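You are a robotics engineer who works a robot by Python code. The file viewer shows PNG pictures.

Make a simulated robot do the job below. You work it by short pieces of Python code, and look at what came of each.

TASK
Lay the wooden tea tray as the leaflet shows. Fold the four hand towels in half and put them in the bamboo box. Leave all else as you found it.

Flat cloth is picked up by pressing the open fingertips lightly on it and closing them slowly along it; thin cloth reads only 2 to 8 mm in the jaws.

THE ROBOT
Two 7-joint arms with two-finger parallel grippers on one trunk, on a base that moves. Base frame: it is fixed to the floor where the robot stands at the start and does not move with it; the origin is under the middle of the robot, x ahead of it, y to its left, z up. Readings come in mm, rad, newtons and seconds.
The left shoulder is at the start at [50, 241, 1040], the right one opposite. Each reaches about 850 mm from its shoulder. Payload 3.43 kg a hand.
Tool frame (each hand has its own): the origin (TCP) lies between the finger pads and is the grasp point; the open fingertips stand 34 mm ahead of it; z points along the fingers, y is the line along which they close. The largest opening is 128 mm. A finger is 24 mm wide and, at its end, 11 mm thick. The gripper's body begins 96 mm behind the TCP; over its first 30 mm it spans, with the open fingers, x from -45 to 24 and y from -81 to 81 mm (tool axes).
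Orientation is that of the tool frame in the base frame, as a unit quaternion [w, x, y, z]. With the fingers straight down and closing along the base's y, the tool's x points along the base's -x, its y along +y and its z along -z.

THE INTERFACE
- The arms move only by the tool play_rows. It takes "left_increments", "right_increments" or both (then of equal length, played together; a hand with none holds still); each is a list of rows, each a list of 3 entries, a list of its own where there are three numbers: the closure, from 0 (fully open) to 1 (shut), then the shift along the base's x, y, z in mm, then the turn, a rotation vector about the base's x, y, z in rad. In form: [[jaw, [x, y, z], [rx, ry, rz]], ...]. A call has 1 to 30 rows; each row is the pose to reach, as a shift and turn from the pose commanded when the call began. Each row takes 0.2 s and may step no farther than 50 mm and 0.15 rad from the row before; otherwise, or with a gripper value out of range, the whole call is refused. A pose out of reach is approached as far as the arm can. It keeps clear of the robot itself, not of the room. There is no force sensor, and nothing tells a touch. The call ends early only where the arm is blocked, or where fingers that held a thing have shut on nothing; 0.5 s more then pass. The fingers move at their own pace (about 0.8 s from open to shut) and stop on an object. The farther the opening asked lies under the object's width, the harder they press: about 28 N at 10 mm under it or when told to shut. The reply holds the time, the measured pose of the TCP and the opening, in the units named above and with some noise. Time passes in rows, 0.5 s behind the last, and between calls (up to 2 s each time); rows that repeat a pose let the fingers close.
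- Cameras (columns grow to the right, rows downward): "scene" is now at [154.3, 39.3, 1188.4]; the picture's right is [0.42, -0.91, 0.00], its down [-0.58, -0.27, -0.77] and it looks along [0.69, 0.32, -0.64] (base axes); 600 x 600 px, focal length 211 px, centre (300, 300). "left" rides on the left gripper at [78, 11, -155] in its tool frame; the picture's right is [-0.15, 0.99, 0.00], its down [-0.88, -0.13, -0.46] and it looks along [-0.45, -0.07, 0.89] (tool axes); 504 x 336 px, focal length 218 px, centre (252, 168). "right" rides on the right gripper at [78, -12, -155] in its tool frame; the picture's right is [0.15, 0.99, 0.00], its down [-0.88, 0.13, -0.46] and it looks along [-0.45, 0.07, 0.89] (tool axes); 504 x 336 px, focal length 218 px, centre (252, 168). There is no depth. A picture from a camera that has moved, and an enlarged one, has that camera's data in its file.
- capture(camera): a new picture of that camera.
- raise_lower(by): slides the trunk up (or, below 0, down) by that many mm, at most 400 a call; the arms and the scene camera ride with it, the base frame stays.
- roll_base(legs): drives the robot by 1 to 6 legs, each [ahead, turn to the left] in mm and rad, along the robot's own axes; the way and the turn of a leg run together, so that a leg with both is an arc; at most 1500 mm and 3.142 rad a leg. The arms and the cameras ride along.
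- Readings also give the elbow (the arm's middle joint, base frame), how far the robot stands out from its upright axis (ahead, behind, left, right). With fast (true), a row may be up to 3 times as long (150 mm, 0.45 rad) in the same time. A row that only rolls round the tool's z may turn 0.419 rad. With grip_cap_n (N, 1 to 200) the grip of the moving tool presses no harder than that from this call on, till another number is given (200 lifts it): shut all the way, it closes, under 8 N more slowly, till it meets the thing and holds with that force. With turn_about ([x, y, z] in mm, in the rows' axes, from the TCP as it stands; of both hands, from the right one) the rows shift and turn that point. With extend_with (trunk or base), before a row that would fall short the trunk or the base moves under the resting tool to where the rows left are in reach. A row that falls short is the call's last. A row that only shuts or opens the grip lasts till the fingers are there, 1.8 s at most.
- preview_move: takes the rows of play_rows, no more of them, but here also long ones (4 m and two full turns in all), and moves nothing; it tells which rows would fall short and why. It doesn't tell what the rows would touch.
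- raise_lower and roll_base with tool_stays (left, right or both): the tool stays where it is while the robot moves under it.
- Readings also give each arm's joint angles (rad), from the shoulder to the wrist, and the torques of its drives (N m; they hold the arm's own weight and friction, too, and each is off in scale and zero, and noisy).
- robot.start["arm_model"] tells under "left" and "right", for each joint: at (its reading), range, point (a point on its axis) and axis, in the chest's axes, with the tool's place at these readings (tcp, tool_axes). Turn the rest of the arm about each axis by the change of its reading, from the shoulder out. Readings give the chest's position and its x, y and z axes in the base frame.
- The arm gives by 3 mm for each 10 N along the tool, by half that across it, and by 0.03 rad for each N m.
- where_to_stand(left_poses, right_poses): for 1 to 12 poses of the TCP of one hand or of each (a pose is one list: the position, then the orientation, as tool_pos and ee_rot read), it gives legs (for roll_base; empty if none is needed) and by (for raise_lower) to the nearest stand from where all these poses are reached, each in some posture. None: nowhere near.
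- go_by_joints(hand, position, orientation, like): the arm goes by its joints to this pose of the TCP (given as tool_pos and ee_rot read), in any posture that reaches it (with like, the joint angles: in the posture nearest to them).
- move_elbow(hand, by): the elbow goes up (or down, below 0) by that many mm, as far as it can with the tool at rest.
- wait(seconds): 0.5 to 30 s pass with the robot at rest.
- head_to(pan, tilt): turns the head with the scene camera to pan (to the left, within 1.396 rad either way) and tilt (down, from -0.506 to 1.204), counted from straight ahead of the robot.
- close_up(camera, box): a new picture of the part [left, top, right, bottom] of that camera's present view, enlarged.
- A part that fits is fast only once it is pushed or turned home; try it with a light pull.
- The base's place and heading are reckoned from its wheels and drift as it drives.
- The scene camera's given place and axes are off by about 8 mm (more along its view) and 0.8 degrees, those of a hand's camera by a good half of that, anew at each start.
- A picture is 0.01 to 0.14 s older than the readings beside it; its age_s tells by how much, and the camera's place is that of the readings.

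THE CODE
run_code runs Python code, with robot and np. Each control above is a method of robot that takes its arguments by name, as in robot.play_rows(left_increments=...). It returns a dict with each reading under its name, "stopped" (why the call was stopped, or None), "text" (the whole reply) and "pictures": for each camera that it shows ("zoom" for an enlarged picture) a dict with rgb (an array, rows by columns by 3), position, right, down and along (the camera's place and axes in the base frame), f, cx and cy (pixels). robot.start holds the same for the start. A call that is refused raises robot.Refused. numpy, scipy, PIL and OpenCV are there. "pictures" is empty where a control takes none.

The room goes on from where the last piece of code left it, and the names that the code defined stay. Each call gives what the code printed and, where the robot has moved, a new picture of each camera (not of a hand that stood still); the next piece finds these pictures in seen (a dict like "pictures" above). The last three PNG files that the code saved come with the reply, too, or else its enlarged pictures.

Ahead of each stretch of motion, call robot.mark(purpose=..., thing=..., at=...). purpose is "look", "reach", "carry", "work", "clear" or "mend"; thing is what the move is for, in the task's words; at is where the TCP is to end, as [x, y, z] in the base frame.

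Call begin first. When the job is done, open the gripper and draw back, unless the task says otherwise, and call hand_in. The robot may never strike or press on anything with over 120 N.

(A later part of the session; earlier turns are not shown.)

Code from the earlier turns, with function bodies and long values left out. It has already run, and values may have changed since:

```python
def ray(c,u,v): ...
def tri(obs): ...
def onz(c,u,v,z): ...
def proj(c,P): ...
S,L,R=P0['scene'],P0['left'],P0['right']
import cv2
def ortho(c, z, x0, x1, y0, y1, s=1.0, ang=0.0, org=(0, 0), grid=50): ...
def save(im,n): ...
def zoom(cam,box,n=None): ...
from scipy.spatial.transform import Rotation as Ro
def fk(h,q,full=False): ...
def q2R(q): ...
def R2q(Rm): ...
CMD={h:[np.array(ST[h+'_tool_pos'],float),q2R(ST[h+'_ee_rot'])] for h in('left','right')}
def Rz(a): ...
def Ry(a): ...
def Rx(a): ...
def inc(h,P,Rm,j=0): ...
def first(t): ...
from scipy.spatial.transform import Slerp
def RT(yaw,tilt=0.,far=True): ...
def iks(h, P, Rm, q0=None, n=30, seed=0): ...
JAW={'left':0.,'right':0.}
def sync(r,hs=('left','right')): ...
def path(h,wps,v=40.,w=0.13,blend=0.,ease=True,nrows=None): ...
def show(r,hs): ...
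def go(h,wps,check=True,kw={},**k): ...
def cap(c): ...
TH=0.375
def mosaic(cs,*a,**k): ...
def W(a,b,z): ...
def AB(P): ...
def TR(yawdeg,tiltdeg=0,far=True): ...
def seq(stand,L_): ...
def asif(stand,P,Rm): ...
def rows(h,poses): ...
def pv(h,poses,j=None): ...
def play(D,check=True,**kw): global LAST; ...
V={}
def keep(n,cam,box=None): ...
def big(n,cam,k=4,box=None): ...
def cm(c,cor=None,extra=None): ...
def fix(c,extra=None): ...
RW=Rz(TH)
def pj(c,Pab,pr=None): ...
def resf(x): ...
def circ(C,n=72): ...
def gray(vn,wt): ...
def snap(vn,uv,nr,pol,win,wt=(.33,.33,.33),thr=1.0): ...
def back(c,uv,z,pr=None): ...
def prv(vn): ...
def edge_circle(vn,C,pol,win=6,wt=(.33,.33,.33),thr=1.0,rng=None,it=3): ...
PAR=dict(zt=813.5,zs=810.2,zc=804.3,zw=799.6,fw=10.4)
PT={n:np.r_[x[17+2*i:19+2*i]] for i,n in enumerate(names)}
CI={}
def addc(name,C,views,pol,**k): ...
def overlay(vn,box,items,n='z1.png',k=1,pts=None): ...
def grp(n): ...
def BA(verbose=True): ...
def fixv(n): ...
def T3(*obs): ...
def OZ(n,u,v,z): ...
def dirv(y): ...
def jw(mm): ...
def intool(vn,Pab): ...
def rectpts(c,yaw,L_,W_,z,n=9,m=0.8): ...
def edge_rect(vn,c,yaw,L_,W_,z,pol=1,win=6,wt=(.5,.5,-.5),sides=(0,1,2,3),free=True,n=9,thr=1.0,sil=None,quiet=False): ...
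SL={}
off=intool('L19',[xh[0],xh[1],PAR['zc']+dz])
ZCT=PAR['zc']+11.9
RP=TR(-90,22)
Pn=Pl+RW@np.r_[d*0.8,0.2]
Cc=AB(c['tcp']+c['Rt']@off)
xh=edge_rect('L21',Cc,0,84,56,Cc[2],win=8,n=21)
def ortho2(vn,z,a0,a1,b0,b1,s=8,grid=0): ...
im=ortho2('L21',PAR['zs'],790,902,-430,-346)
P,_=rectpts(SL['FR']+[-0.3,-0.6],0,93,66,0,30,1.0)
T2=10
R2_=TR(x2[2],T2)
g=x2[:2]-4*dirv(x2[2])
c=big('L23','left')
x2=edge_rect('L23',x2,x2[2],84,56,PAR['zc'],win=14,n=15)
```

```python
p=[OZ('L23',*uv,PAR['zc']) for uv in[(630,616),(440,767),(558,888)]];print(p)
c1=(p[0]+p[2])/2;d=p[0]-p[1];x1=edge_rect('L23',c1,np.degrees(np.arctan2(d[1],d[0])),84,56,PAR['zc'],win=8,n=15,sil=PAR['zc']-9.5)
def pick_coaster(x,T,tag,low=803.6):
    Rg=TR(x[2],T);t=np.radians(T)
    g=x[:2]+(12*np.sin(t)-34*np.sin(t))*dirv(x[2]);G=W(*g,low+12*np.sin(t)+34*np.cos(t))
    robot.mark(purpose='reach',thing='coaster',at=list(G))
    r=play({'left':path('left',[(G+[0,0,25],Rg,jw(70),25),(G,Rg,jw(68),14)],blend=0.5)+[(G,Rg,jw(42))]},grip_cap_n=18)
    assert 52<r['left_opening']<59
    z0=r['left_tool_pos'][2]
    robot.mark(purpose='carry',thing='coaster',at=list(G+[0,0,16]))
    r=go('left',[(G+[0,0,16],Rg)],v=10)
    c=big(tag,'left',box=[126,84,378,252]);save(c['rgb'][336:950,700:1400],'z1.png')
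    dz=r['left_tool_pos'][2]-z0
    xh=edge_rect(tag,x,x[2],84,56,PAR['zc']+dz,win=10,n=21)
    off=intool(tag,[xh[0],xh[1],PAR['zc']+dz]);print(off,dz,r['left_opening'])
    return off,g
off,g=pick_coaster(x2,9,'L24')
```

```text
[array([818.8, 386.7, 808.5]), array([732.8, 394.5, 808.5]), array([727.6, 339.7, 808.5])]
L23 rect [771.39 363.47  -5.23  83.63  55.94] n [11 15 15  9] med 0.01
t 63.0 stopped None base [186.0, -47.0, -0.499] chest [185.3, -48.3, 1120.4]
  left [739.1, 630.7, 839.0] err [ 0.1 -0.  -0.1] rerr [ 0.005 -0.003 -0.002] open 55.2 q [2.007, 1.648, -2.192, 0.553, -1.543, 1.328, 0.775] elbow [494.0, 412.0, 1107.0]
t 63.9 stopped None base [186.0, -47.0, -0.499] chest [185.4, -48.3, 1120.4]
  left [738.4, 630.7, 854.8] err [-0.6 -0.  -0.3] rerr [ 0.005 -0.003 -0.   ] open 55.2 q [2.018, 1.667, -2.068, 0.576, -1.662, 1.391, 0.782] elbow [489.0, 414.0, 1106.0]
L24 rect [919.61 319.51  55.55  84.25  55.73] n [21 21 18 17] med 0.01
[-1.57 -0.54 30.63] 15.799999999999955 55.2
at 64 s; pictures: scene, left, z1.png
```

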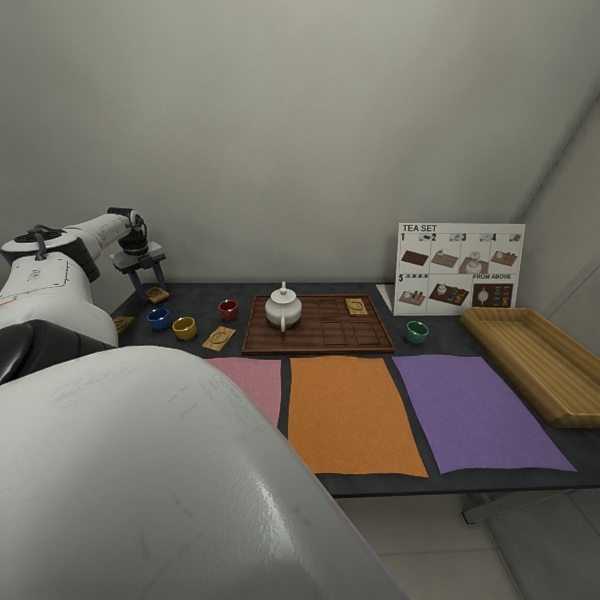

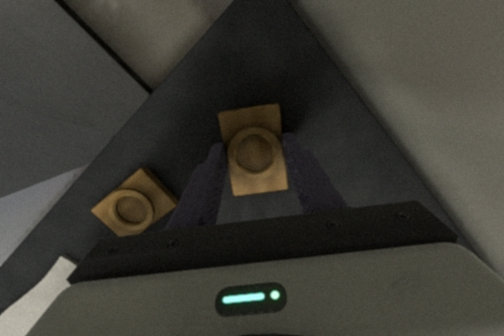

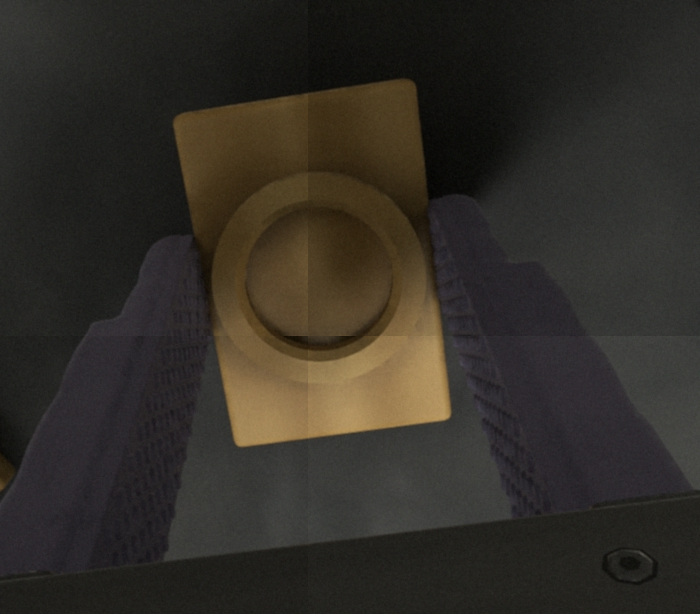

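```python
def hover_coaster(slot,T,off,via,tag):
    RP=TR(0,T);Pl=W(*SL[slot],ZCT)-RP@off
    robot.mark(purpose='carry',thing='coaster',at=list(Pl))
    r=go('left',via+[(Pl+[0,0,45],RP),(Pl+[0,0,10],RP,None,16)],v=42,w=0.14,blend=0.9)
    c=big(tag,'left',k=6,box=[168,56,336,224])
    Cc=AB(c['tcp']+c['Rt']@off)
    xh=edge_rect(tag,Cc,0,84,56,Cc[2],win=10,n=21);print(Cc,SL[slot])
    a,b=SL[slot];im=ortho2(tag,PAR['zs'],a-60,a+60,b-45,b+45,7)
    P,_=rectpts(SL[slot],0,93,66,0,30,1.0)
    for p in P: cv2.circle(im,(int((b+45-p[1])*7),int((a+60-p[0])*7)),1,(255,0,255),-1)
    save(im,'z1.png')
    u,v=pj(V['s3'],[a,b,820])[0];save(keep(tag+'s','scene',[u-22,v-22,u+22,v+22])['rgb'],'z2.png')
    return Pl,RP,xh
Pl,RP,xh=hover_coaster('FL',9,off,[(W(912,290,910),TR(52,9),None,30),(W(885,0,968),TR(22,9)),(W(872,-200,968),TR(6,9))],'L25')
```

```text
STOP t: 65.5
left_tool_pos: [771.6, 501.4, 930.8]
left_ee_rot: [-0.041, 0.852, 0.518, 0.067]
left_opening: 43.5
left_joint angles: [1.993, 1.763, -1.714, 1.192, -1.881, 1.709, 0.988]
left_joint torques: [3.64, -6.42, 4.4, 1.05, -0.02, -0.27, -0.01]
left_elbow: [464.0, 425.0, 1102.0]
right_tool_pos: [315.9, -474.4, 1020.5]
right_ee_rot: [-0.42, 0.226, 0.872, 0.108]
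right_opening: 128.0
right_joint angles: [2.255, 0.716, -2.471, 1.557, -0.595, 2.009, -2.606]
right_joint torques: [9.07, -2.87, 3.24, -2.55, 0.39, 0.77, 0.01]
right_elbow: [192.0, -549.0, 1261.0]
left joints allow a turn about the tool's z of: [4.014, -1.92]
trunk travel left (down, up): [-292.0, 109.0]
robot x, y, heading: [186.0, -47.0, -0.499]
stands out: [560.0, 280.0, 840.0, 510.0]
chest position: [185.3, -48.0, 1120.4]
chest axes: [[0.8756, -0.483, 0.0002], [0.483, 0.8756, -0.0002], [-0.0001, 0.0003, 1.0]]
head pan, tilt: [0.848, 0.648]
stopped in row 6 (left hand): the held thing left the tool; the commanded pose is now the measured one
Traceback (most recent call last):
  File "code49", line 15, in <module>
    Pl,RP,xh=hover_coaster('FL',9,off,[(W(912,290,910),TR(52,9),None,30),(W(885,0,968),TR(22,9)),(W(872,-200,968),TR(6,9))],'L25')
             ~~~~~~~~~~~~~^^^^^^^^^^^^^^^^^^^^^^^^^^^^^^^^^^^^^^^^^^^^^^^^^^^^^^^^^^^^^^^^^^^^^^^^^^^^^^^^^^^^^^^^^^^^^^^^^^^^^^^^
  File "code49", line 5, in hover_coaster
    r=go('left',via+[(Pl+[0,0,45],RP),(Pl+[0,0,10],RP,None,16)],v=42,w=0.14,blend=0.9)
  File "code10", line 48, in go
    def go(h,wps,check=True,kw={},**k): return play({h:path(h,wps,**k)},check,**kw)
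                                               ~~~~^^^^^^^^^^^^^^^^^^^^^^^^^^^^^^^^
  File "code15", line 26, in play
    raise RuntimeError('stopped')
RuntimeError: stopped
at 65 s; pictures: scene, left
```

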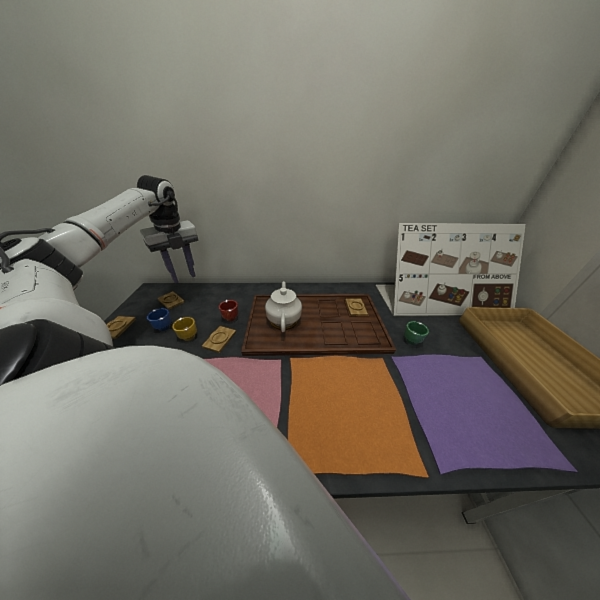

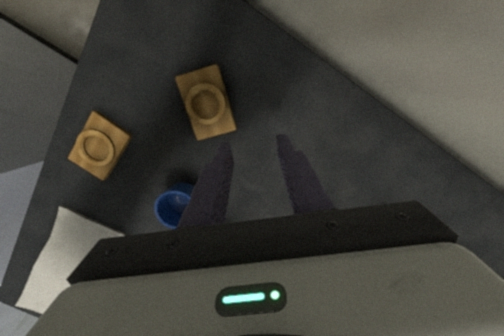

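```python
JAW['left']=jw(42)
c=big('L26','left');save(c['rgb'][100:1008,200:1300],'z1.png')
p=[OZ('L26',*(np.array(uv)*4),PAR['zc']) for uv in[(175,76),(218,64),(236,130),(197,140)]];print(p)
cc=np.mean(p,0);d=p[0]+p[1]-p[2]-p[3]
x2=edge_rect('L26',cc,np.degrees(np.arctan2(d[1],d[0])),84,56,PAR['zc'],win=10,n=15,sil=PAR['zc']-9.5)
edge_rect('L26',x1,x1[2],84,56,PAR['zc'],win=10,n=15,sil=PAR['zc']-9.5)
save(keep('s26','scene',[140,255,245,360])['rgb'],'z2.png')
for vn in('s3a','s26'):
    edge_circle(vn,[*OZ('s3a',103,343,852)[:2],852.3,28],1,win=8,wt=(-.3,0,1));edge_circle(vn,[*OZ('s3a',249,396,852)[:2],852.3,28],1,win=8,wt=(.5,.5,-.5))
```

```text
[array([913.2, 313.5, 808.5]), array([954.4, 274.3, 808.5]), array([896.8, 213.2, 808.5]), array([856. , 251.4, 808.5])]
L26 rect [904.68 262.98  48.    83.9   55.91] n [15 15 15 13] med 0.01
L26 rect [771.06 363.83  -5.33  83.52  55.45] n [15 15 12 15] med 0.01
s3a [772.45 225.47 852.3   28.01] n 72 rms 0.15
s3a [731.51 135.24 852.3   28.  ] n 72 rms 0.11
s26 [772.36 225.51 852.3   28.05] n 69 rms 0.16
s26 [731.4  135.26 852.3   28.01] n 72 rms 0.13
at 65 s; pictures: z1.png, z2.png
```

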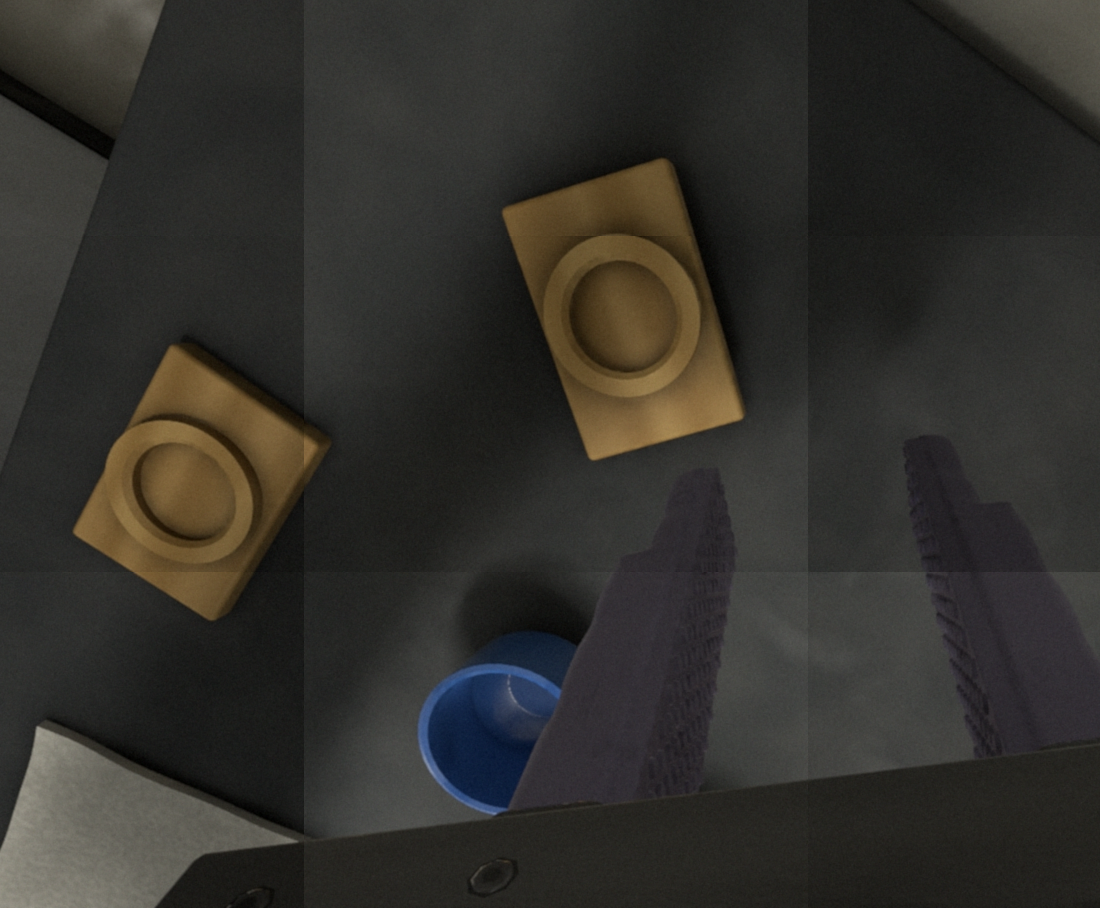

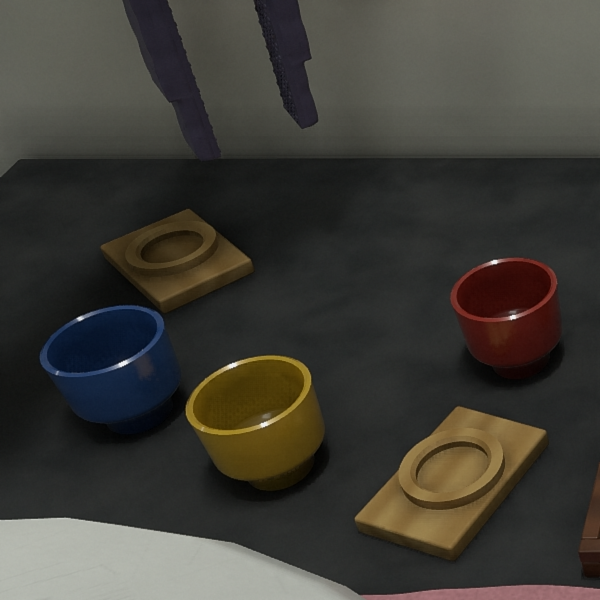

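```python
def path(h,wps,v=34.,w=0.12,blend=0.,ramp=2,nrows=None):
    K=[(CMD[h][0],CMD[h][1],JAW[h])]
    for p in wps:
        K.append((np.array(p[0],float),K[-1][1] if p[1] is None else p[1],K[-1][2] if (len(p)<3 or p[2] is None) else p[2]))
    T=[0.]
    for i,(a,b) in enumerate(zip(K[:-1],K[1:])):
        vv=wps[i][3] if len(wps[i])>3 else v
        T.append(T[-1]+max(np.linalg.norm(b[0]-a[0])/vv,Ro.from_matrix(b[1]@a[1].T).magnitude()/w,1e-3))
    T=np.array(T);tot=T[-1]
    sl=Slerp(T,Ro.from_matrix([k[1] for k in K]));PP=np.array([k[0] for k in K]);JJ=np.array([k[2] for k in K])
    rp=min(ramp,int(tot/1.2))
    n=nrows or max(1,int(np.ceil(tot+rp)))
    sp=np.ones(n)
    for i in range(rp): sp[i]=sp[-1-i]=(i+1)/(rp+1)
    ts=np.cumsum(sp)/sp.sum()*tot
    out=[]
    for t in ts:
        t=min(t,tot);b=min(blend,t,tot-t)
        tt=np.linspace(t-b,t+b,9)
        P=np.array([np.interp(tt,T,PP[:,k]).mean() for k in range(3)])
        out.append((P,sl(t).as_matrix(),round(float(np.interp(t,T,JJ)),4)))
    return out
def pick_coaster(x,T,tag,low=800.8,purpose='reach',via=[]):
    Rg=TR(x[2],T);t=np.radians(T)
    g=x[:2]+(12*np.sin(t)-34*np.sin(t))*dirv(x[2]);G=W(*g,low+12*np.sin(t)+34*np.cos(t))
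    robot.mark(purpose=purpose,thing='coaster',at=list(G))
    r=play({'left':path('left',via+[(G+[0,0,30],Rg,jw(70),25),(G,Rg,jw(68),14)],blend=0.6)+[(G,Rg,jw(40))]},grip_cap_n=13)
    assert 52<r['left_opening']<59
    c=big(tag,'left',box=[126,84,378,252]);save(c['rgb'][336:950,700:1400],'z3.png')
    xh=edge_rect(tag,x,x[2],84,56,PAR['zc'],win=10,n=21)
    off=intool(tag,[xh[0],xh[1],PAR['zc']]);print(off,r['left_opening'])
    return off,g
off,g=pick_coaster(x2,0,'L27',purpose='mend',via=[(W(903,250,905),TR(47,2),jw(70))])
```

```text
t 68.8 stopped None base [186.0, -47.0, -0.499] chest [185.3, -48.2, 1120.4]
  left [746.1, 575.9, 834.6] err [ 0.6 -0.2 -0.2] rerr [-0.001  0.004 -0.002] open 55.3 q [1.803, 1.613, -2.065, 0.588, -1.358, 1.421, 0.675] elbow [501.0, 407.0, 1112.0]
L27 rect [905.1  263.42  47.92  85.51  55.65] n [21 21 21 20] med 0.01
[ 0.6  -0.51 26.08] 55.3
at 69 s; pictures: scene, left, z3.png
```

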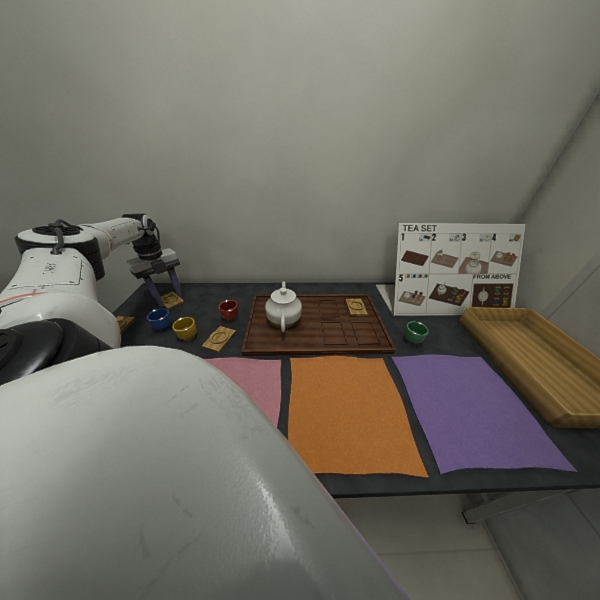

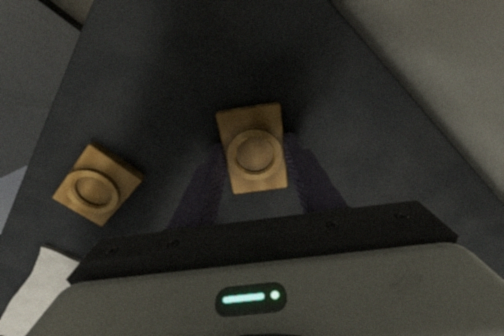

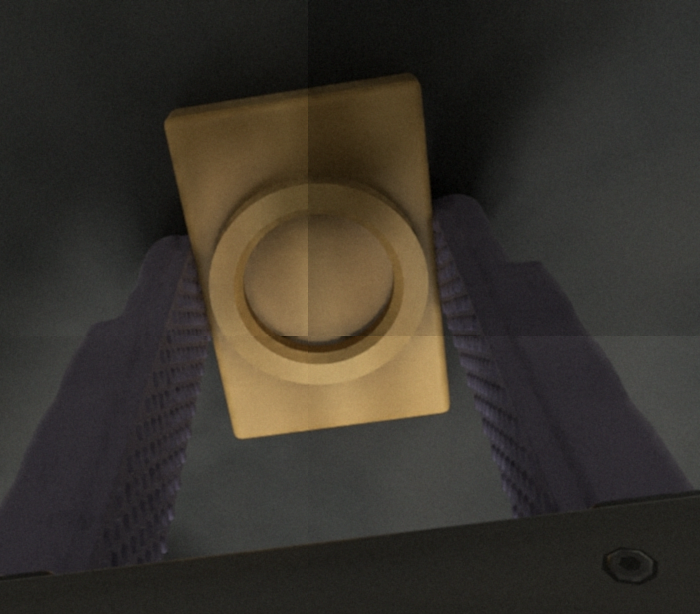

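```python
xh=edge_rect('L27',x2,x2[2],84,56,PAR['zc'],win=10,n=21,sil=PAR['zc']-9.5);off=intool('L27',[xh[0],xh[1],PAR['zc']]);print(off)
def hover_coaster(slot,T,off,via,tag):
    RP=TR(0,T);Pl=W(*SL[slot],ZCT)-RP@off
    robot.mark(purpose='carry',thing='coaster',at=list(Pl))
    r=go('left',via+[(Pl+[0,0,45],RP),(Pl+[0,0,11],RP,None,16)],v=33,w=0.12,blend=1.2)
    c=big(tag,'left',k=6,box=[168,56,336,224])
    Cc=AB(c['tcp']+c['Rt']@off)
    xh=edge_rect(tag,Cc,0,84,56,Cc[2],win=10,n=21,sil=Cc[2]-9.5);print(Cc,SL[slot])
    a,b=SL[slot];im=ortho2(tag,PAR['zs'],a-60,a+60,b-45,b+45,7)
    P,_=rectpts(SL[slot],0,93,66,0,30,1.0)
    for p in P: cv2.circle(im,(int((b+45-p[1])*7),int((a+60-p[0])*7)),1,(255,0,255),-1)
    save(im,'z1.png')
    u,v=pj(V['s3'],[a,b,820])[0];save(keep(tag+'s','scene',[u-22,v-22,u+22,v+22])['rgb'],'z2.png')
    return Pl,RP,xh
Pl,RP,xh=hover_coaster('FL',0,off,[(W(903,258,870),TR(48),None,18),(W(893,110,925),TR(30)),(W(878,-50,962),TR(12)),(W(872,-215,962),TR(2))],'L28')
```

```text
L27 rect [904.48 262.75  47.92  83.68  55.63] n [21 21 21 21] med 0.0
[-0.31 -0.52 26.09]
t 74.1 stopped None base [186.0, -47.0, -0.499] chest [185.5, -48.2, 1120.4]
  left [895.0, 37.3, 857.7] err [-0.1  0.4  0.2] rerr [-0.004  0.001  0.001] open 55.3 q [1.637, 0.785, -1.817, 0.962, -1.412, 1.433, 1.038] elbow [649.0, 206.0, 1131.0]
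L28 rect [ 8.4586e+02 -2.9247e+02 -1.0000e-02  8.3580e+01  5.5490e+01] n [21 21 21 21] med 0.05
[ 846.08490365 -292.67928428  831.60925302] [ 846.13914565 -292.96989833]
at 74 s; pictures: scene, left, z1.png, z2.png
```

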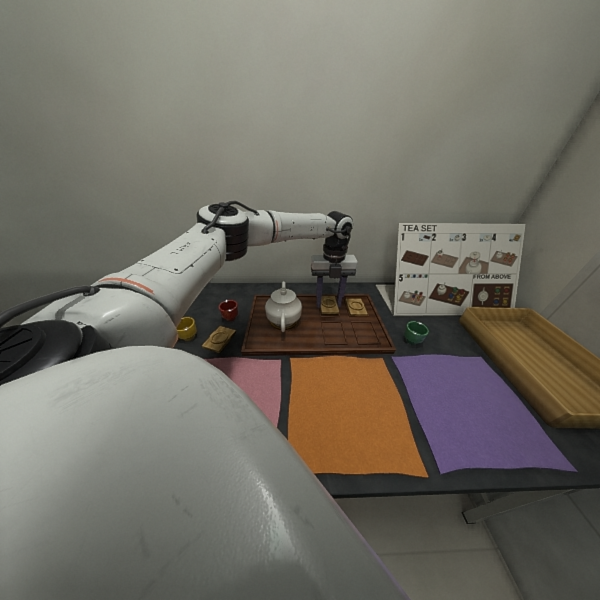

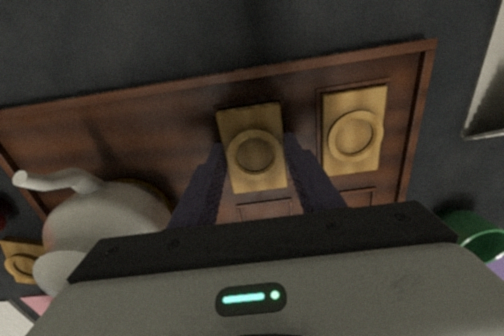

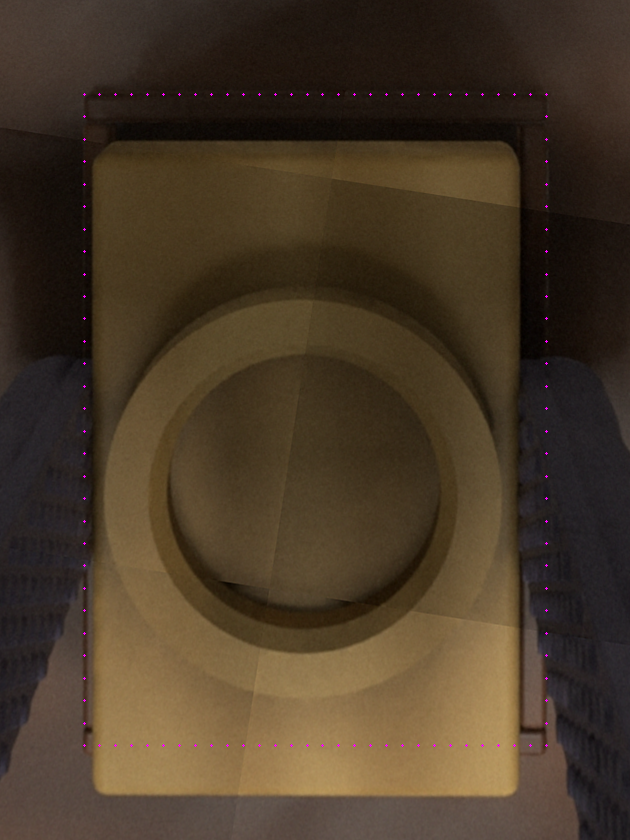

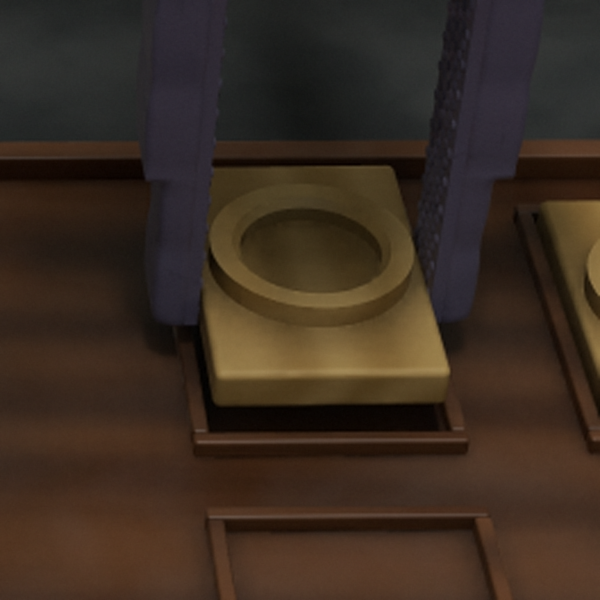

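```python
def set_coaster(slot,Pl,RP,d,tag,dz=3.6):
    Pn=Pl+RW@np.r_[d,dz]
    r=play({'left':path('left',[(Pn,RP)],v=4,ramp=0)})
    assert r['left_tool_pos'][2]-Pn[2]<2.2
    robot.mark(purpose='clear',thing='coaster',at=list(Pn+[0,0,50]))
    r=play({'left':[(Pn+[0,0,0.5],RP,jw(68))]})
    c=big(tag,'left',k=6,box=[168,56,336,224]);xs=edge_rect(tag,SL[slot],0,84,56,ZCT,win=8,n=21,sides=(1,2,3),free=False)
    a,b=SL[slot];u,v=pj(V['s3'],[a,b,820])[0];save(keep(tag+'s','scene',[u-22,v-22,u+22,v+22])['rgb'],'z2.png')
    return Pn
Pn=set_coaster('FL',Pl,RP,[-0.5,-0.5],'L29')
```

```text
t 74.8 stopped None base [186.0, -47.0, -0.499] chest [185.2, -48.2, 1120.4]
  left [895.2, 36.8, 851.3] err [0.4 0.5 1.2] rerr [-0.004  0.001  0.001] open 55.3 q [1.625, 0.782, -1.817, 0.955, -1.414, 1.422, 1.037] elbow [649.0, 205.0, 1128.0]
t 75.5 stopped None base [185.9, -47.1, -0.499] chest [185.4, -48.2, 1120.4]
  left [894.6, 36.5, 850.9] err [-0.2  0.2  0.3] rerr [-0.004  0.001 -0.001] open 68.3 q [1.625, 0.782, -1.817, 0.96, -1.415, 1.421, 1.04] elbow [649.0, 205.0, 1128.0]
L29 rect [ 8.4543e+02 -2.9341e+02 -9.0000e-02  8.4000e+01  5.5800e+01] n [ 0 21 21 21] med 0.04
at 76 s; pictures: scene, left, z2.png
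```

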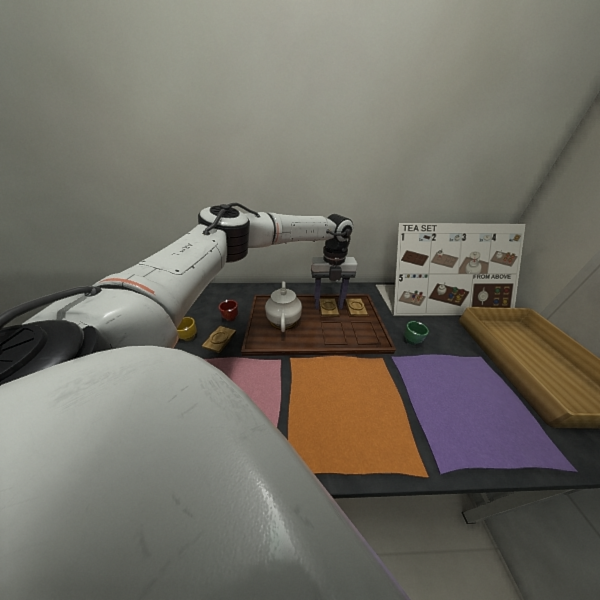

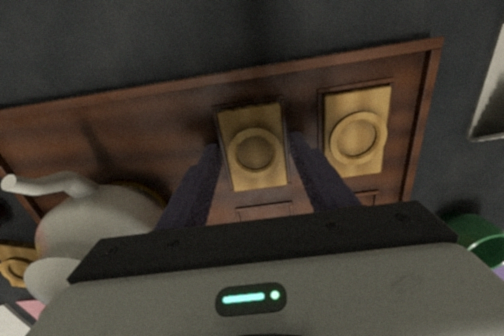

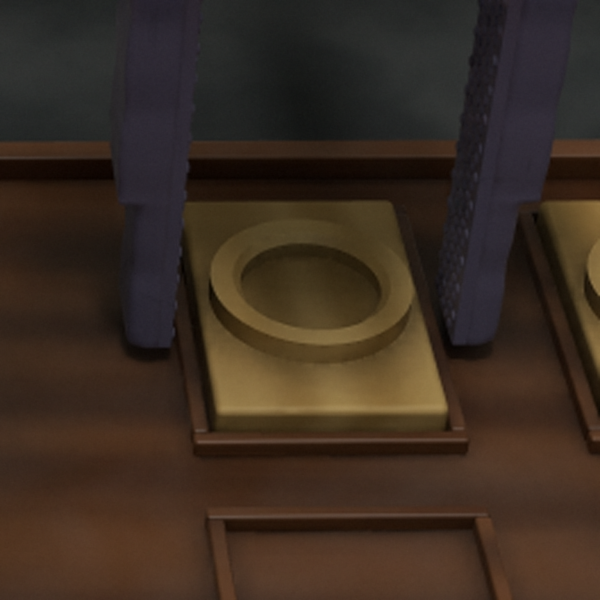

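```python
V['S0']=dict(S,cam='scene');V['L0']=dict(L,cam='left')
print('floor line',[OZ('L23',*uv,0) for uv in[(400,125),(640,395)]],[OZ('L26',*uv,0) for uv in[(0,80),(305,250)]])
print('table edge',[OZ('L23',*uv,798) for uv in[(400,650),(1020,0)]])
for z in (850,900,950,1000): print(z,[OZ('S0',*uv,z) for uv in[(101,205),(0,231)]])
save(np.vstack([cv2.resize(V[k]['rgb'][:1008],None,fx=.5,fy=.5) for k in('L23','L26')]),'z1.png')
save(cv2.resize(S['rgb'][150:450,0:300],None,fx=3,fy=3,interpolation=cv2.INTER_CUBIC),'z2.png')
```

```text
floor line [array([ 633.6, 1029.7,    0. ]), array([618.9, 666.7,   0. ])] [array([ 607.7, 1354.1,    0. ]), array([ 624.1, 1007. ,    0. ])]
table edge [array([747.4, 430.9, 798. ]), array([1018. ,  430.2,  798. ])]
850 [array([1201.8, 1032. ,  850. ]), array([ 859.9, 1149.9,  850. ])]
900 [array([1045.6,  875.1,  900. ]), array([754.7, 975.4, 900. ])]
950 [array([889.4, 718.2, 950. ]), array([649.5, 800.9, 950. ])]
1000 [array([ 733.3,  561.3, 1000. ]), array([ 544.3,  626.5, 1000. ])]
at 76 s; pictures: z1.png, z2.png
```

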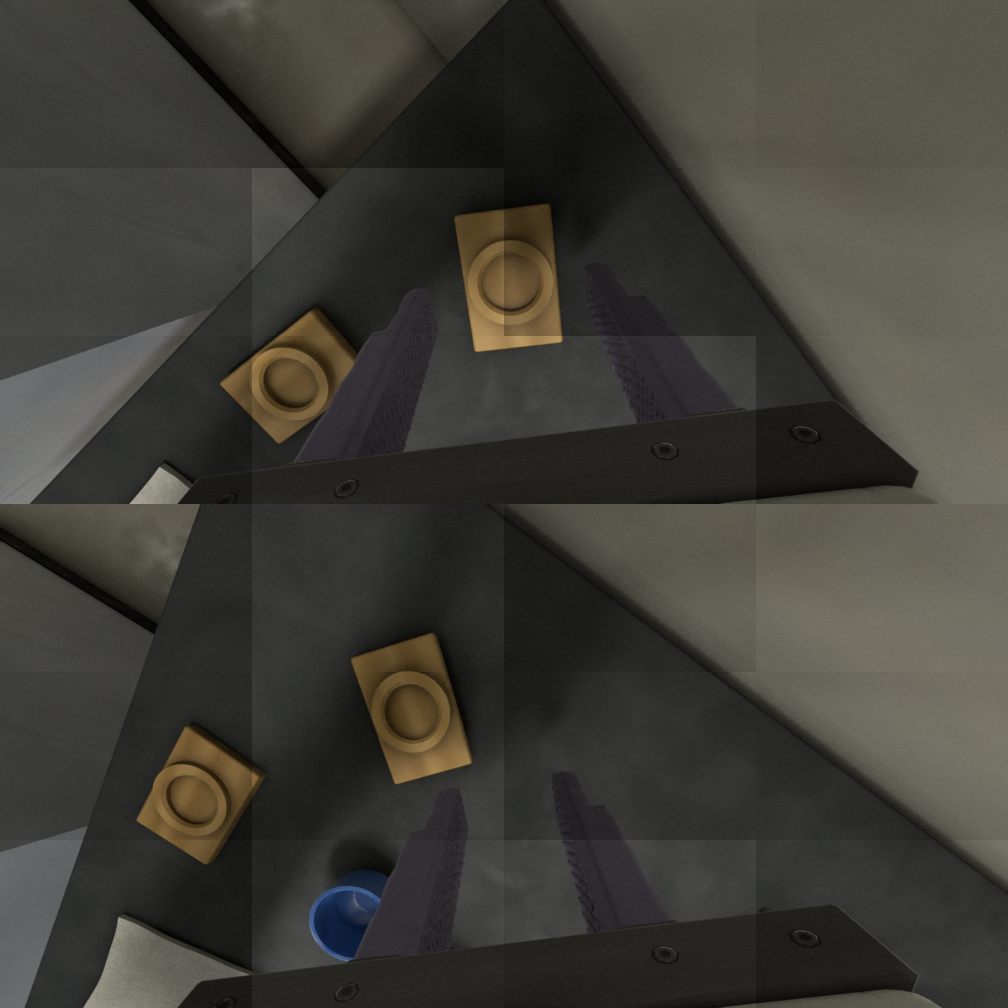

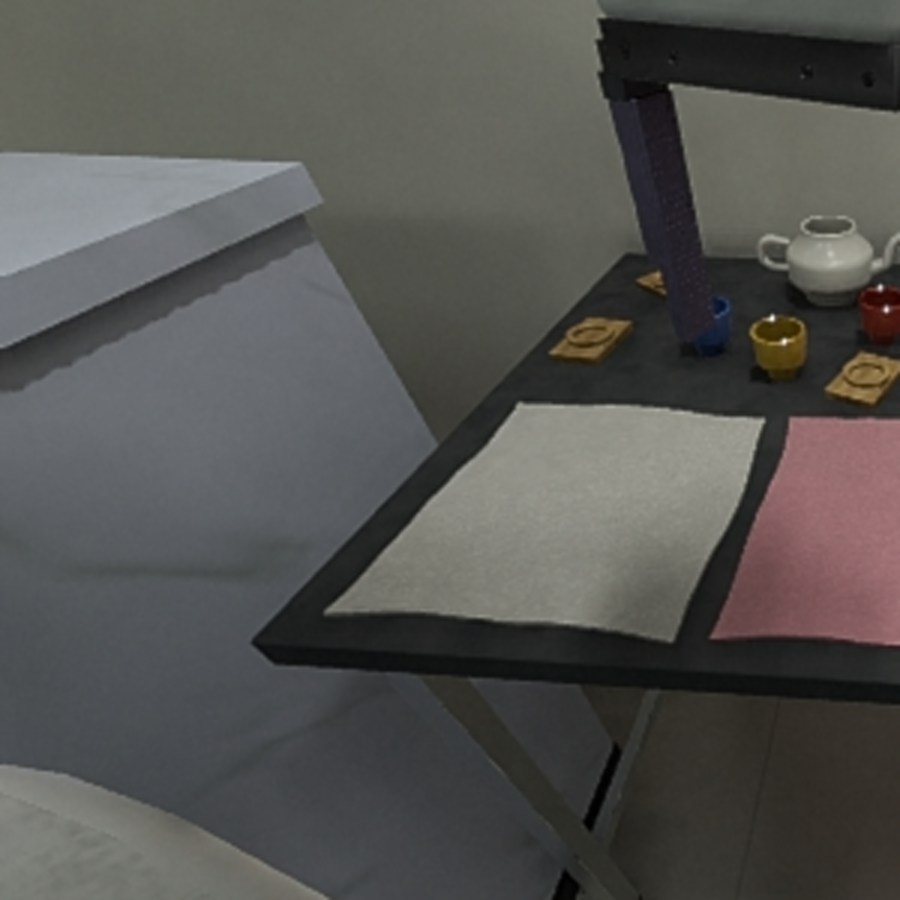

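```python
for z in (1020,1030,1040): print(z,[OZ('S0',*uv,z) for uv in[(100,204.3),(0,240.7),(0,200.7)]])
print('side floor line',[OZ('S0',*uv,0) for uv in[(206,398),(186,448)]])
x1=np.array([771.2,363.6,-5.3]);R1=TR(x1[2])
robot.mark(purpose='reach',thing='coaster',at=list(W(*x1[:2],835)))
r=go('left',[(Pn+[0,0,70],RP,jw(70),30),(W(838,-240,978),TR(0)),(W(825,-60,982),TR(-1)),(W(780,320,925),TR(-5)),(W(*x1[:2],885),R1,jw(70),25)],v=45,blend=1.0)
c=big('L30','left');save(c['rgb'][0:1008,500:1800],'z1.png')
x1=edge_rect('L30',x1,x1[2],84,56,PAR['zc'],win=12,n=15,sil=PAR['zc']-9.5)
```

```text
1020 [array([ 675.7,  505.2, 1020. ]), array([ 464.8,  511.5, 1020. ]), array([ 673.5,  763.6, 1020. ])]
1030 [array([ 644.2,  473.4, 1030. ]), array([ 446. ,  479.3, 1030. ]), array([ 642.1,  716.2, 1030. ])]
1040 [array([ 612.7,  441.6, 1040. ]), array([ 427.2,  447.2, 1040. ]), array([ 610.7,  668.8, 1040. ])]
side floor line [array([668.6, 514.3,   0. ]), array([432.2, 513.9,   0. ])]
t 80.4 stopped None base [186.0, -47.0, -0.499] chest [185.4, -48.3, 1122.7]
  left [584.3, 620.2, 884.8] err [-0.1 -0.6 -0.2] rerr [-0.     0.002 -0.005] open 68.3 q [1.602, 2.166, -1.574, 1.122, -1.597, 1.585, -0.262] elbow [337.0, 449.0, 1118.0]
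L30 rect [771.55 363.87  -5.36  83.6   55.89] n [15 15 15 15] med 0.01
at 80 s; pictures: scene, left, z1.png
```

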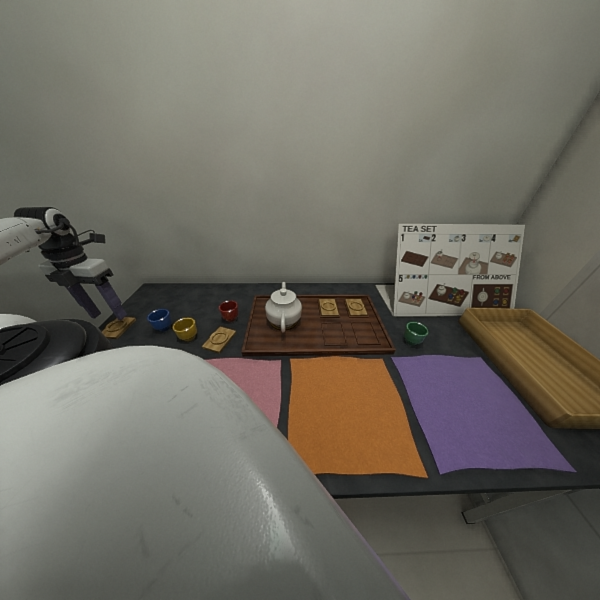

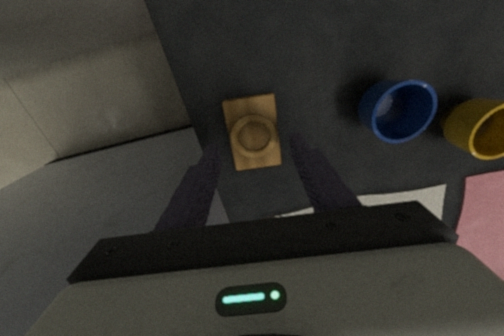

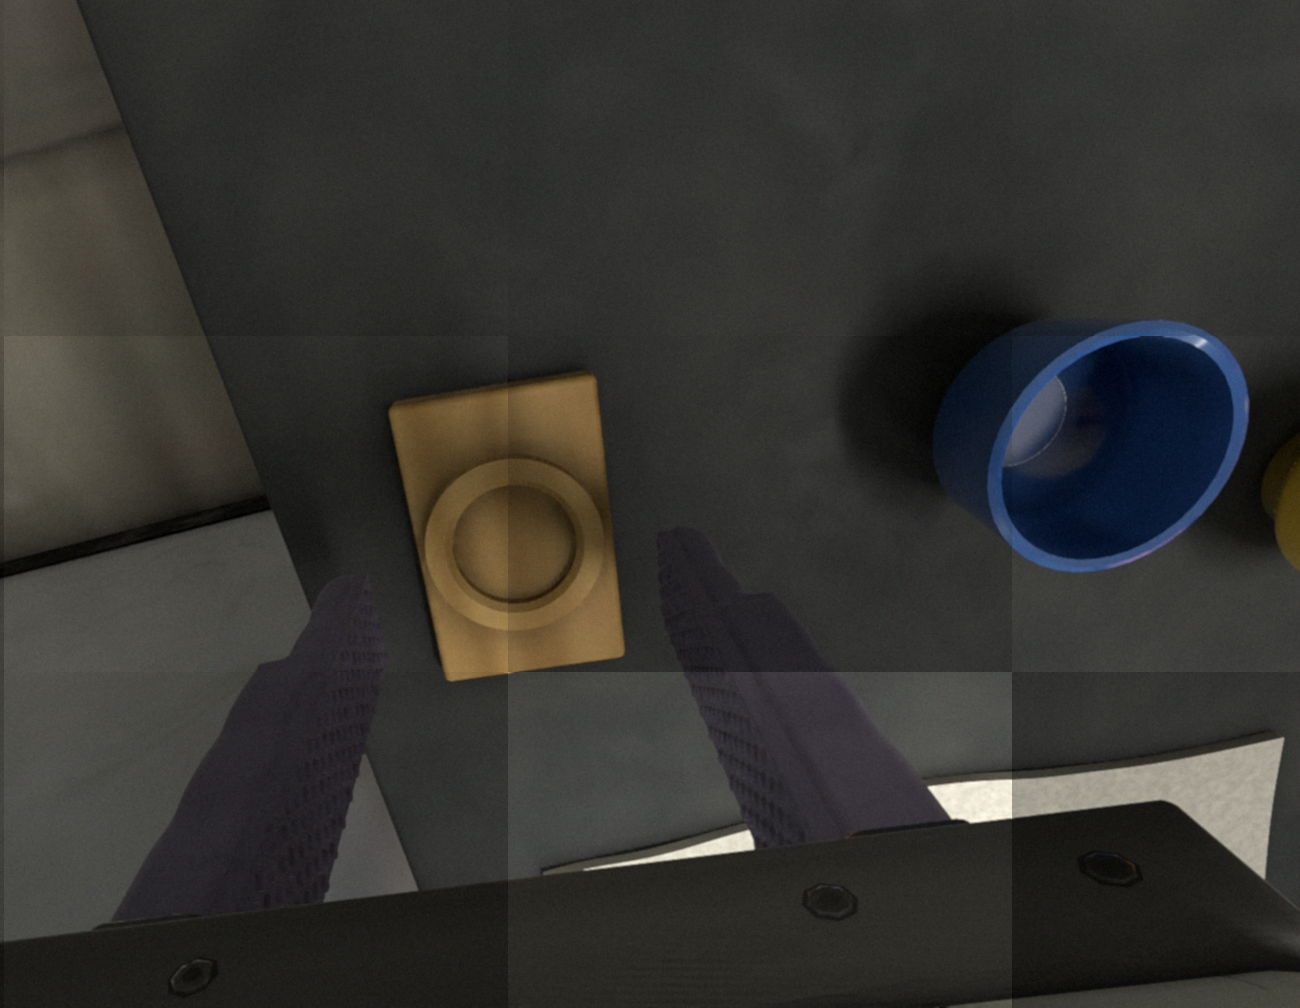

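```python
def pick_coaster(x,T,tag,low=800.8,purpose='reach',via=[]):
    Rg=TR(x[2],T);g=x[:2];G=W(*g,low+34)
    robot.mark(purpose=purpose,thing='coaster',at=list(G))
    r=play({'left':path('left',via+[(G+[0,0,25],Rg,jw(70),25),(G,Rg,jw(68),14)],blend=0.6)+[(G,Rg,jw(40))]},grip_cap_n=13)
    assert 52<r['left_opening']<59
    c=big(tag,'left',box=[126,84,378,252])
    xh=edge_rect(tag,x,x[2],84,56,PAR['zc'],win=10,n=21,sil=PAR['zc']-9.5)
    off=intool(tag,[xh[0],xh[1],PAR['zc']]);print(off,r['left_opening'])
    return off,g
addc('blue',[772.4,225.5,852.3,28],['L30'],1,win=10,wt=(-.3,0,1))
off,g=pick_coaster(x1,0,'L31')
Pl,RP,xh=hover_coaster('NR',0,off,[(W(768,360,885),TR(-5),None,18),(W(700,230,922),TR(-4)),(W(668,-40,928),TR(-2)),(W(672,-230,928),TR(0))],'L32')
```

```text
L30 [771.87 225.16 852.3   28.04] n 72 rms 0.03
t 83.1 stopped None base [186.0, -47.0, -0.499] chest [185.3, -48.2, 1122.7]
  left [584.9, 621.0, 834.6] err [ 0.2 -0.2 -0.2] rerr [ 0.002  0.002 -0.005] open 55.3 q [1.667, 2.155, -1.751, 1.1, -1.574, 1.461, -0.269] elbow [341.0, 449.0, 1104.0]
L31 rect [771.54 364.26  -5.49  83.63  55.73] n [21 21 20 14] med 0.0
[-0.18 -0.57 26.09] 55.3
t 90.2 stopped None base [186.0, -47.0, -0.499] chest [185.3, -48.3, 1118.6]
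  left [821.5, -94.2, 857.5] err [-0.5 -0.2 -0. ] rerr [-0.004 -0.001 -0.003] open 55.2 q [1.464, 0.625, -1.464, 1.176, -1.667, 1.574, 1.421] elbow [655.0, 157.0, 1093.0]
L32 rect [ 7.3029e+02 -3.8819e+02 -1.8000e-01  8.4030e+01  5.4880e+01] n [21  0 19 18] med 0.05
[ 729.71122306 -388.07865105  831.40810166] [ 730.23409223 -387.97340072]
at 90 s; pictures: scene, left, z1.png, z2.png
```

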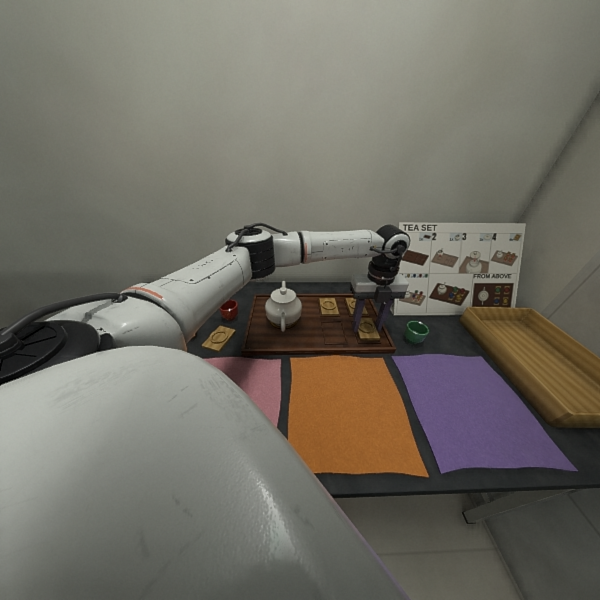

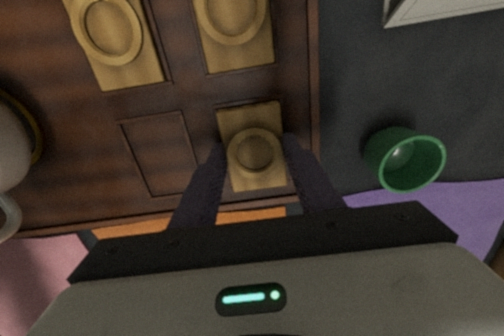

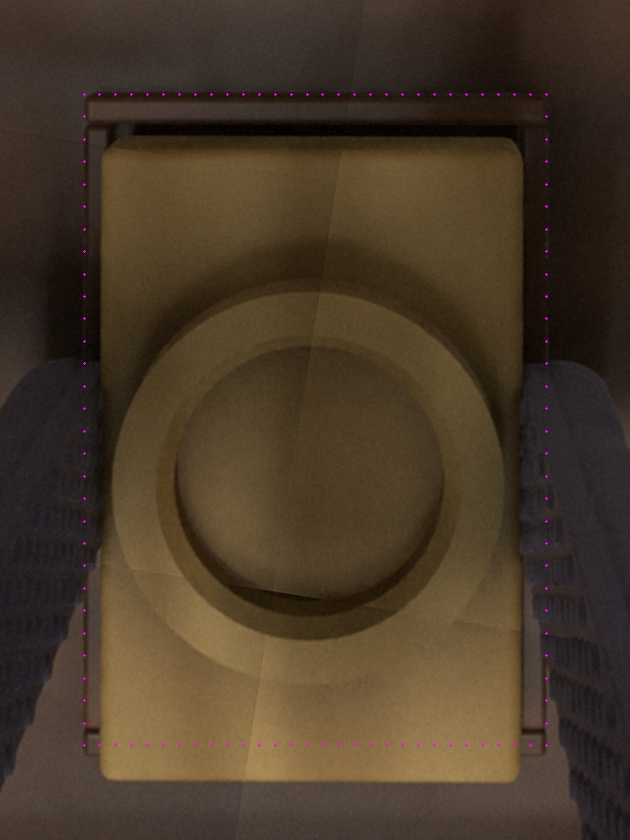

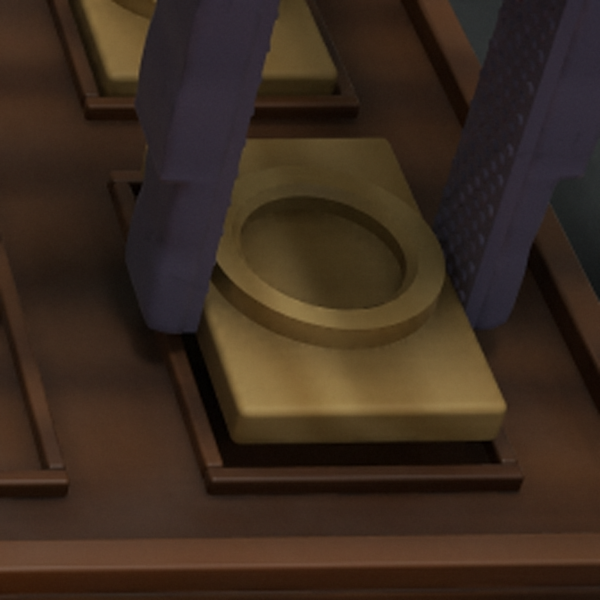

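```python
Cc=AB(V['L32']['tcp']+V['L32']['Rt']@off)
for dz in (0,-2,-3,-4):
    print(dz,end=' ');edge_rect('L32',Cc,0,84,56,Cc[2]+dz,win=16,n=21,sil=Cc[2]+dz-9.5)
for dz in (0,-3):
    edge_rect('L32s',Cc,0,84,56,Cc[2]+dz,win=10,n=21,sil=Cc[2]+dz-9.5,sides=(0,1,2,3))
Cc8=AB(V['L28']['tcp'])
edge_rect('L28s',[846,-292.6],0,84,56,831.6,win=10,n=21,sil=831.6-9.5);
```

```text
0 L32 rect [ 7.3105e+02 -3.8820e+02 -2.2000e-01  8.2520e+01  5.4790e+01] n [21 21 19 19] med 0.03
-2 L32 rect [ 7.3023e+02 -3.8811e+02 -2.2000e-01  8.3410e+01  5.5370e+01] n [21 21 19 19] med 0.04
-3 L32 rect [ 7.2982e+02 -3.8808e+02 -2.2000e-01  8.3850e+01  5.5670e+01] n [21 21 19 19] med 0.04
-4 L32 rect [ 7.2941e+02 -3.8803e+02 -2.2000e-01  8.4300e+01  5.5960e+01] n [21 21 19 19] med 0.04
L32s rect [ 7.2866e+02 -3.8704e+02 -3.0000e-02  8.2270e+01  5.5150e+01] n [13 21  8 18] med 0.01
L32s rect [ 7.3164e+02 -3.8852e+02 -3.0000e-02  8.2900e+01  5.5550e+01] n [13 21  8 18] med 0.01
L28s rect [ 8.4628e+02 -2.9320e+02  3.3000e-01  8.2730e+01  5.3550e+01] n [20 21 10 20] med 0.08
at 90 s; pictures: none, as the robot has not moved
```

```python
Pn=set_coaster('NR',Pl,RP,[-0.7,-0.1],'L33')
c3=np.mean([PT[k] for k in('c3a','c3b','c3c','c3d')],0)
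x3=edge_rect('L6',c3,-21,84,56,PAR['zc'],win=10,n=15,sil=PAR['zc']-9.5)
addc('green',CI['green'],[],1) if False else None
```

```text
t 90.9 stopped None base [186.0, -47.0, -0.499] chest [185.2, -48.2, 1118.6]
  left [821.7, -94.3, 851.2] err [0.3 0.1 1.1] rerr [-0.004 -0.001 -0.003] open 55.2 q [1.454, 0.623, -1.466, 1.171, -1.67, 1.564, 1.419] elbow [654.0, 156.0, 1090.0]
t 92.0 stopped None base [185.9, -47.0, -0.499] chest [185.3, -48.2, 1118.6]
  left [821.2, -94.2, 850.6] err [-0.2  0.2 -0. ] rerr [-0.002 -0.    -0.003] open 68.2 q [1.454, 0.623, -1.468, 1.173, -1.672, 1.564, 1.421] elbow [654.0, 156.0, 1090.0]
L33 rect [ 7.3016e+02 -3.8844e+02 -1.8000e-01  8.4000e+01  5.5970e+01] n [ 0 21 21 21] med 0.05
L6 rect [719.59  40.51 -20.63  87.69  54.84] n [ 5 15 15 15] med 0.01
at 92 s; pictures: scene, left, z2.png
```

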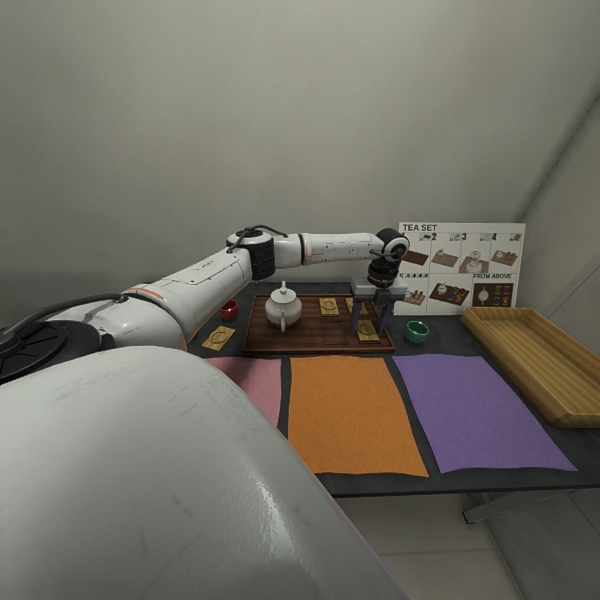

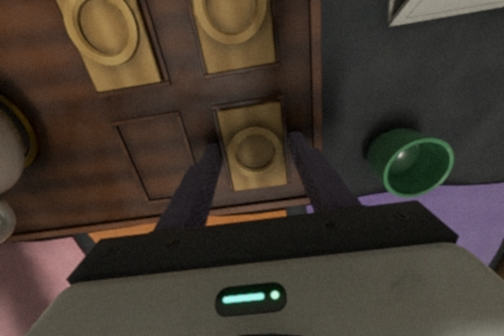

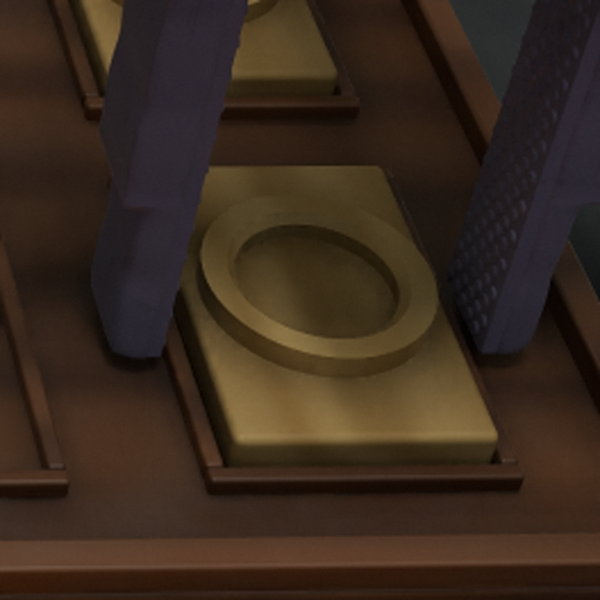

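```python
x3=np.array([718,41,-20.6]);R3=TR(x3[2])
robot.mark(purpose='reach',thing='coaster',at=list(W(*x3[:2],835)))
r=go('left',[(Pn+[0,0,50],RP,jw(70),30),(W(680,-240,935),TR(-6)),(W(680,-80,935),TR(-14)),(W(*x3[:2],915),R3),(W(*x3[:2],885),R3,jw(70),25)],v=45,blend=1.0)
c=big('L34','left');save(c['rgb'][0:1008,300:1600],'z1.png')
x3=edge_rect('L34',x3,x3[2],84,56,PAR['zc'],win=12,n=15,sil=PAR['zc']-9.5)
```

```text
t 95.5 stopped None base [186.0, -47.0, -0.499] chest [185.3, -48.2, 1120.1]
  left [652.4, 301.3, 885.2] err [-0.7  0.2  0.2] rerr [-0.002  0.006 -0.001] open 68.2 q [1.468, 1.997, -1.501, 2.059, -1.541, 1.534, 0.581] elbow [390.0, 446.0, 1133.0]
L34 rect [717.08  41.92 -20.51  82.02  55.86] n [15 15 15 15] med 0.0
at 95 s; pictures: scene, left, z1.png
```

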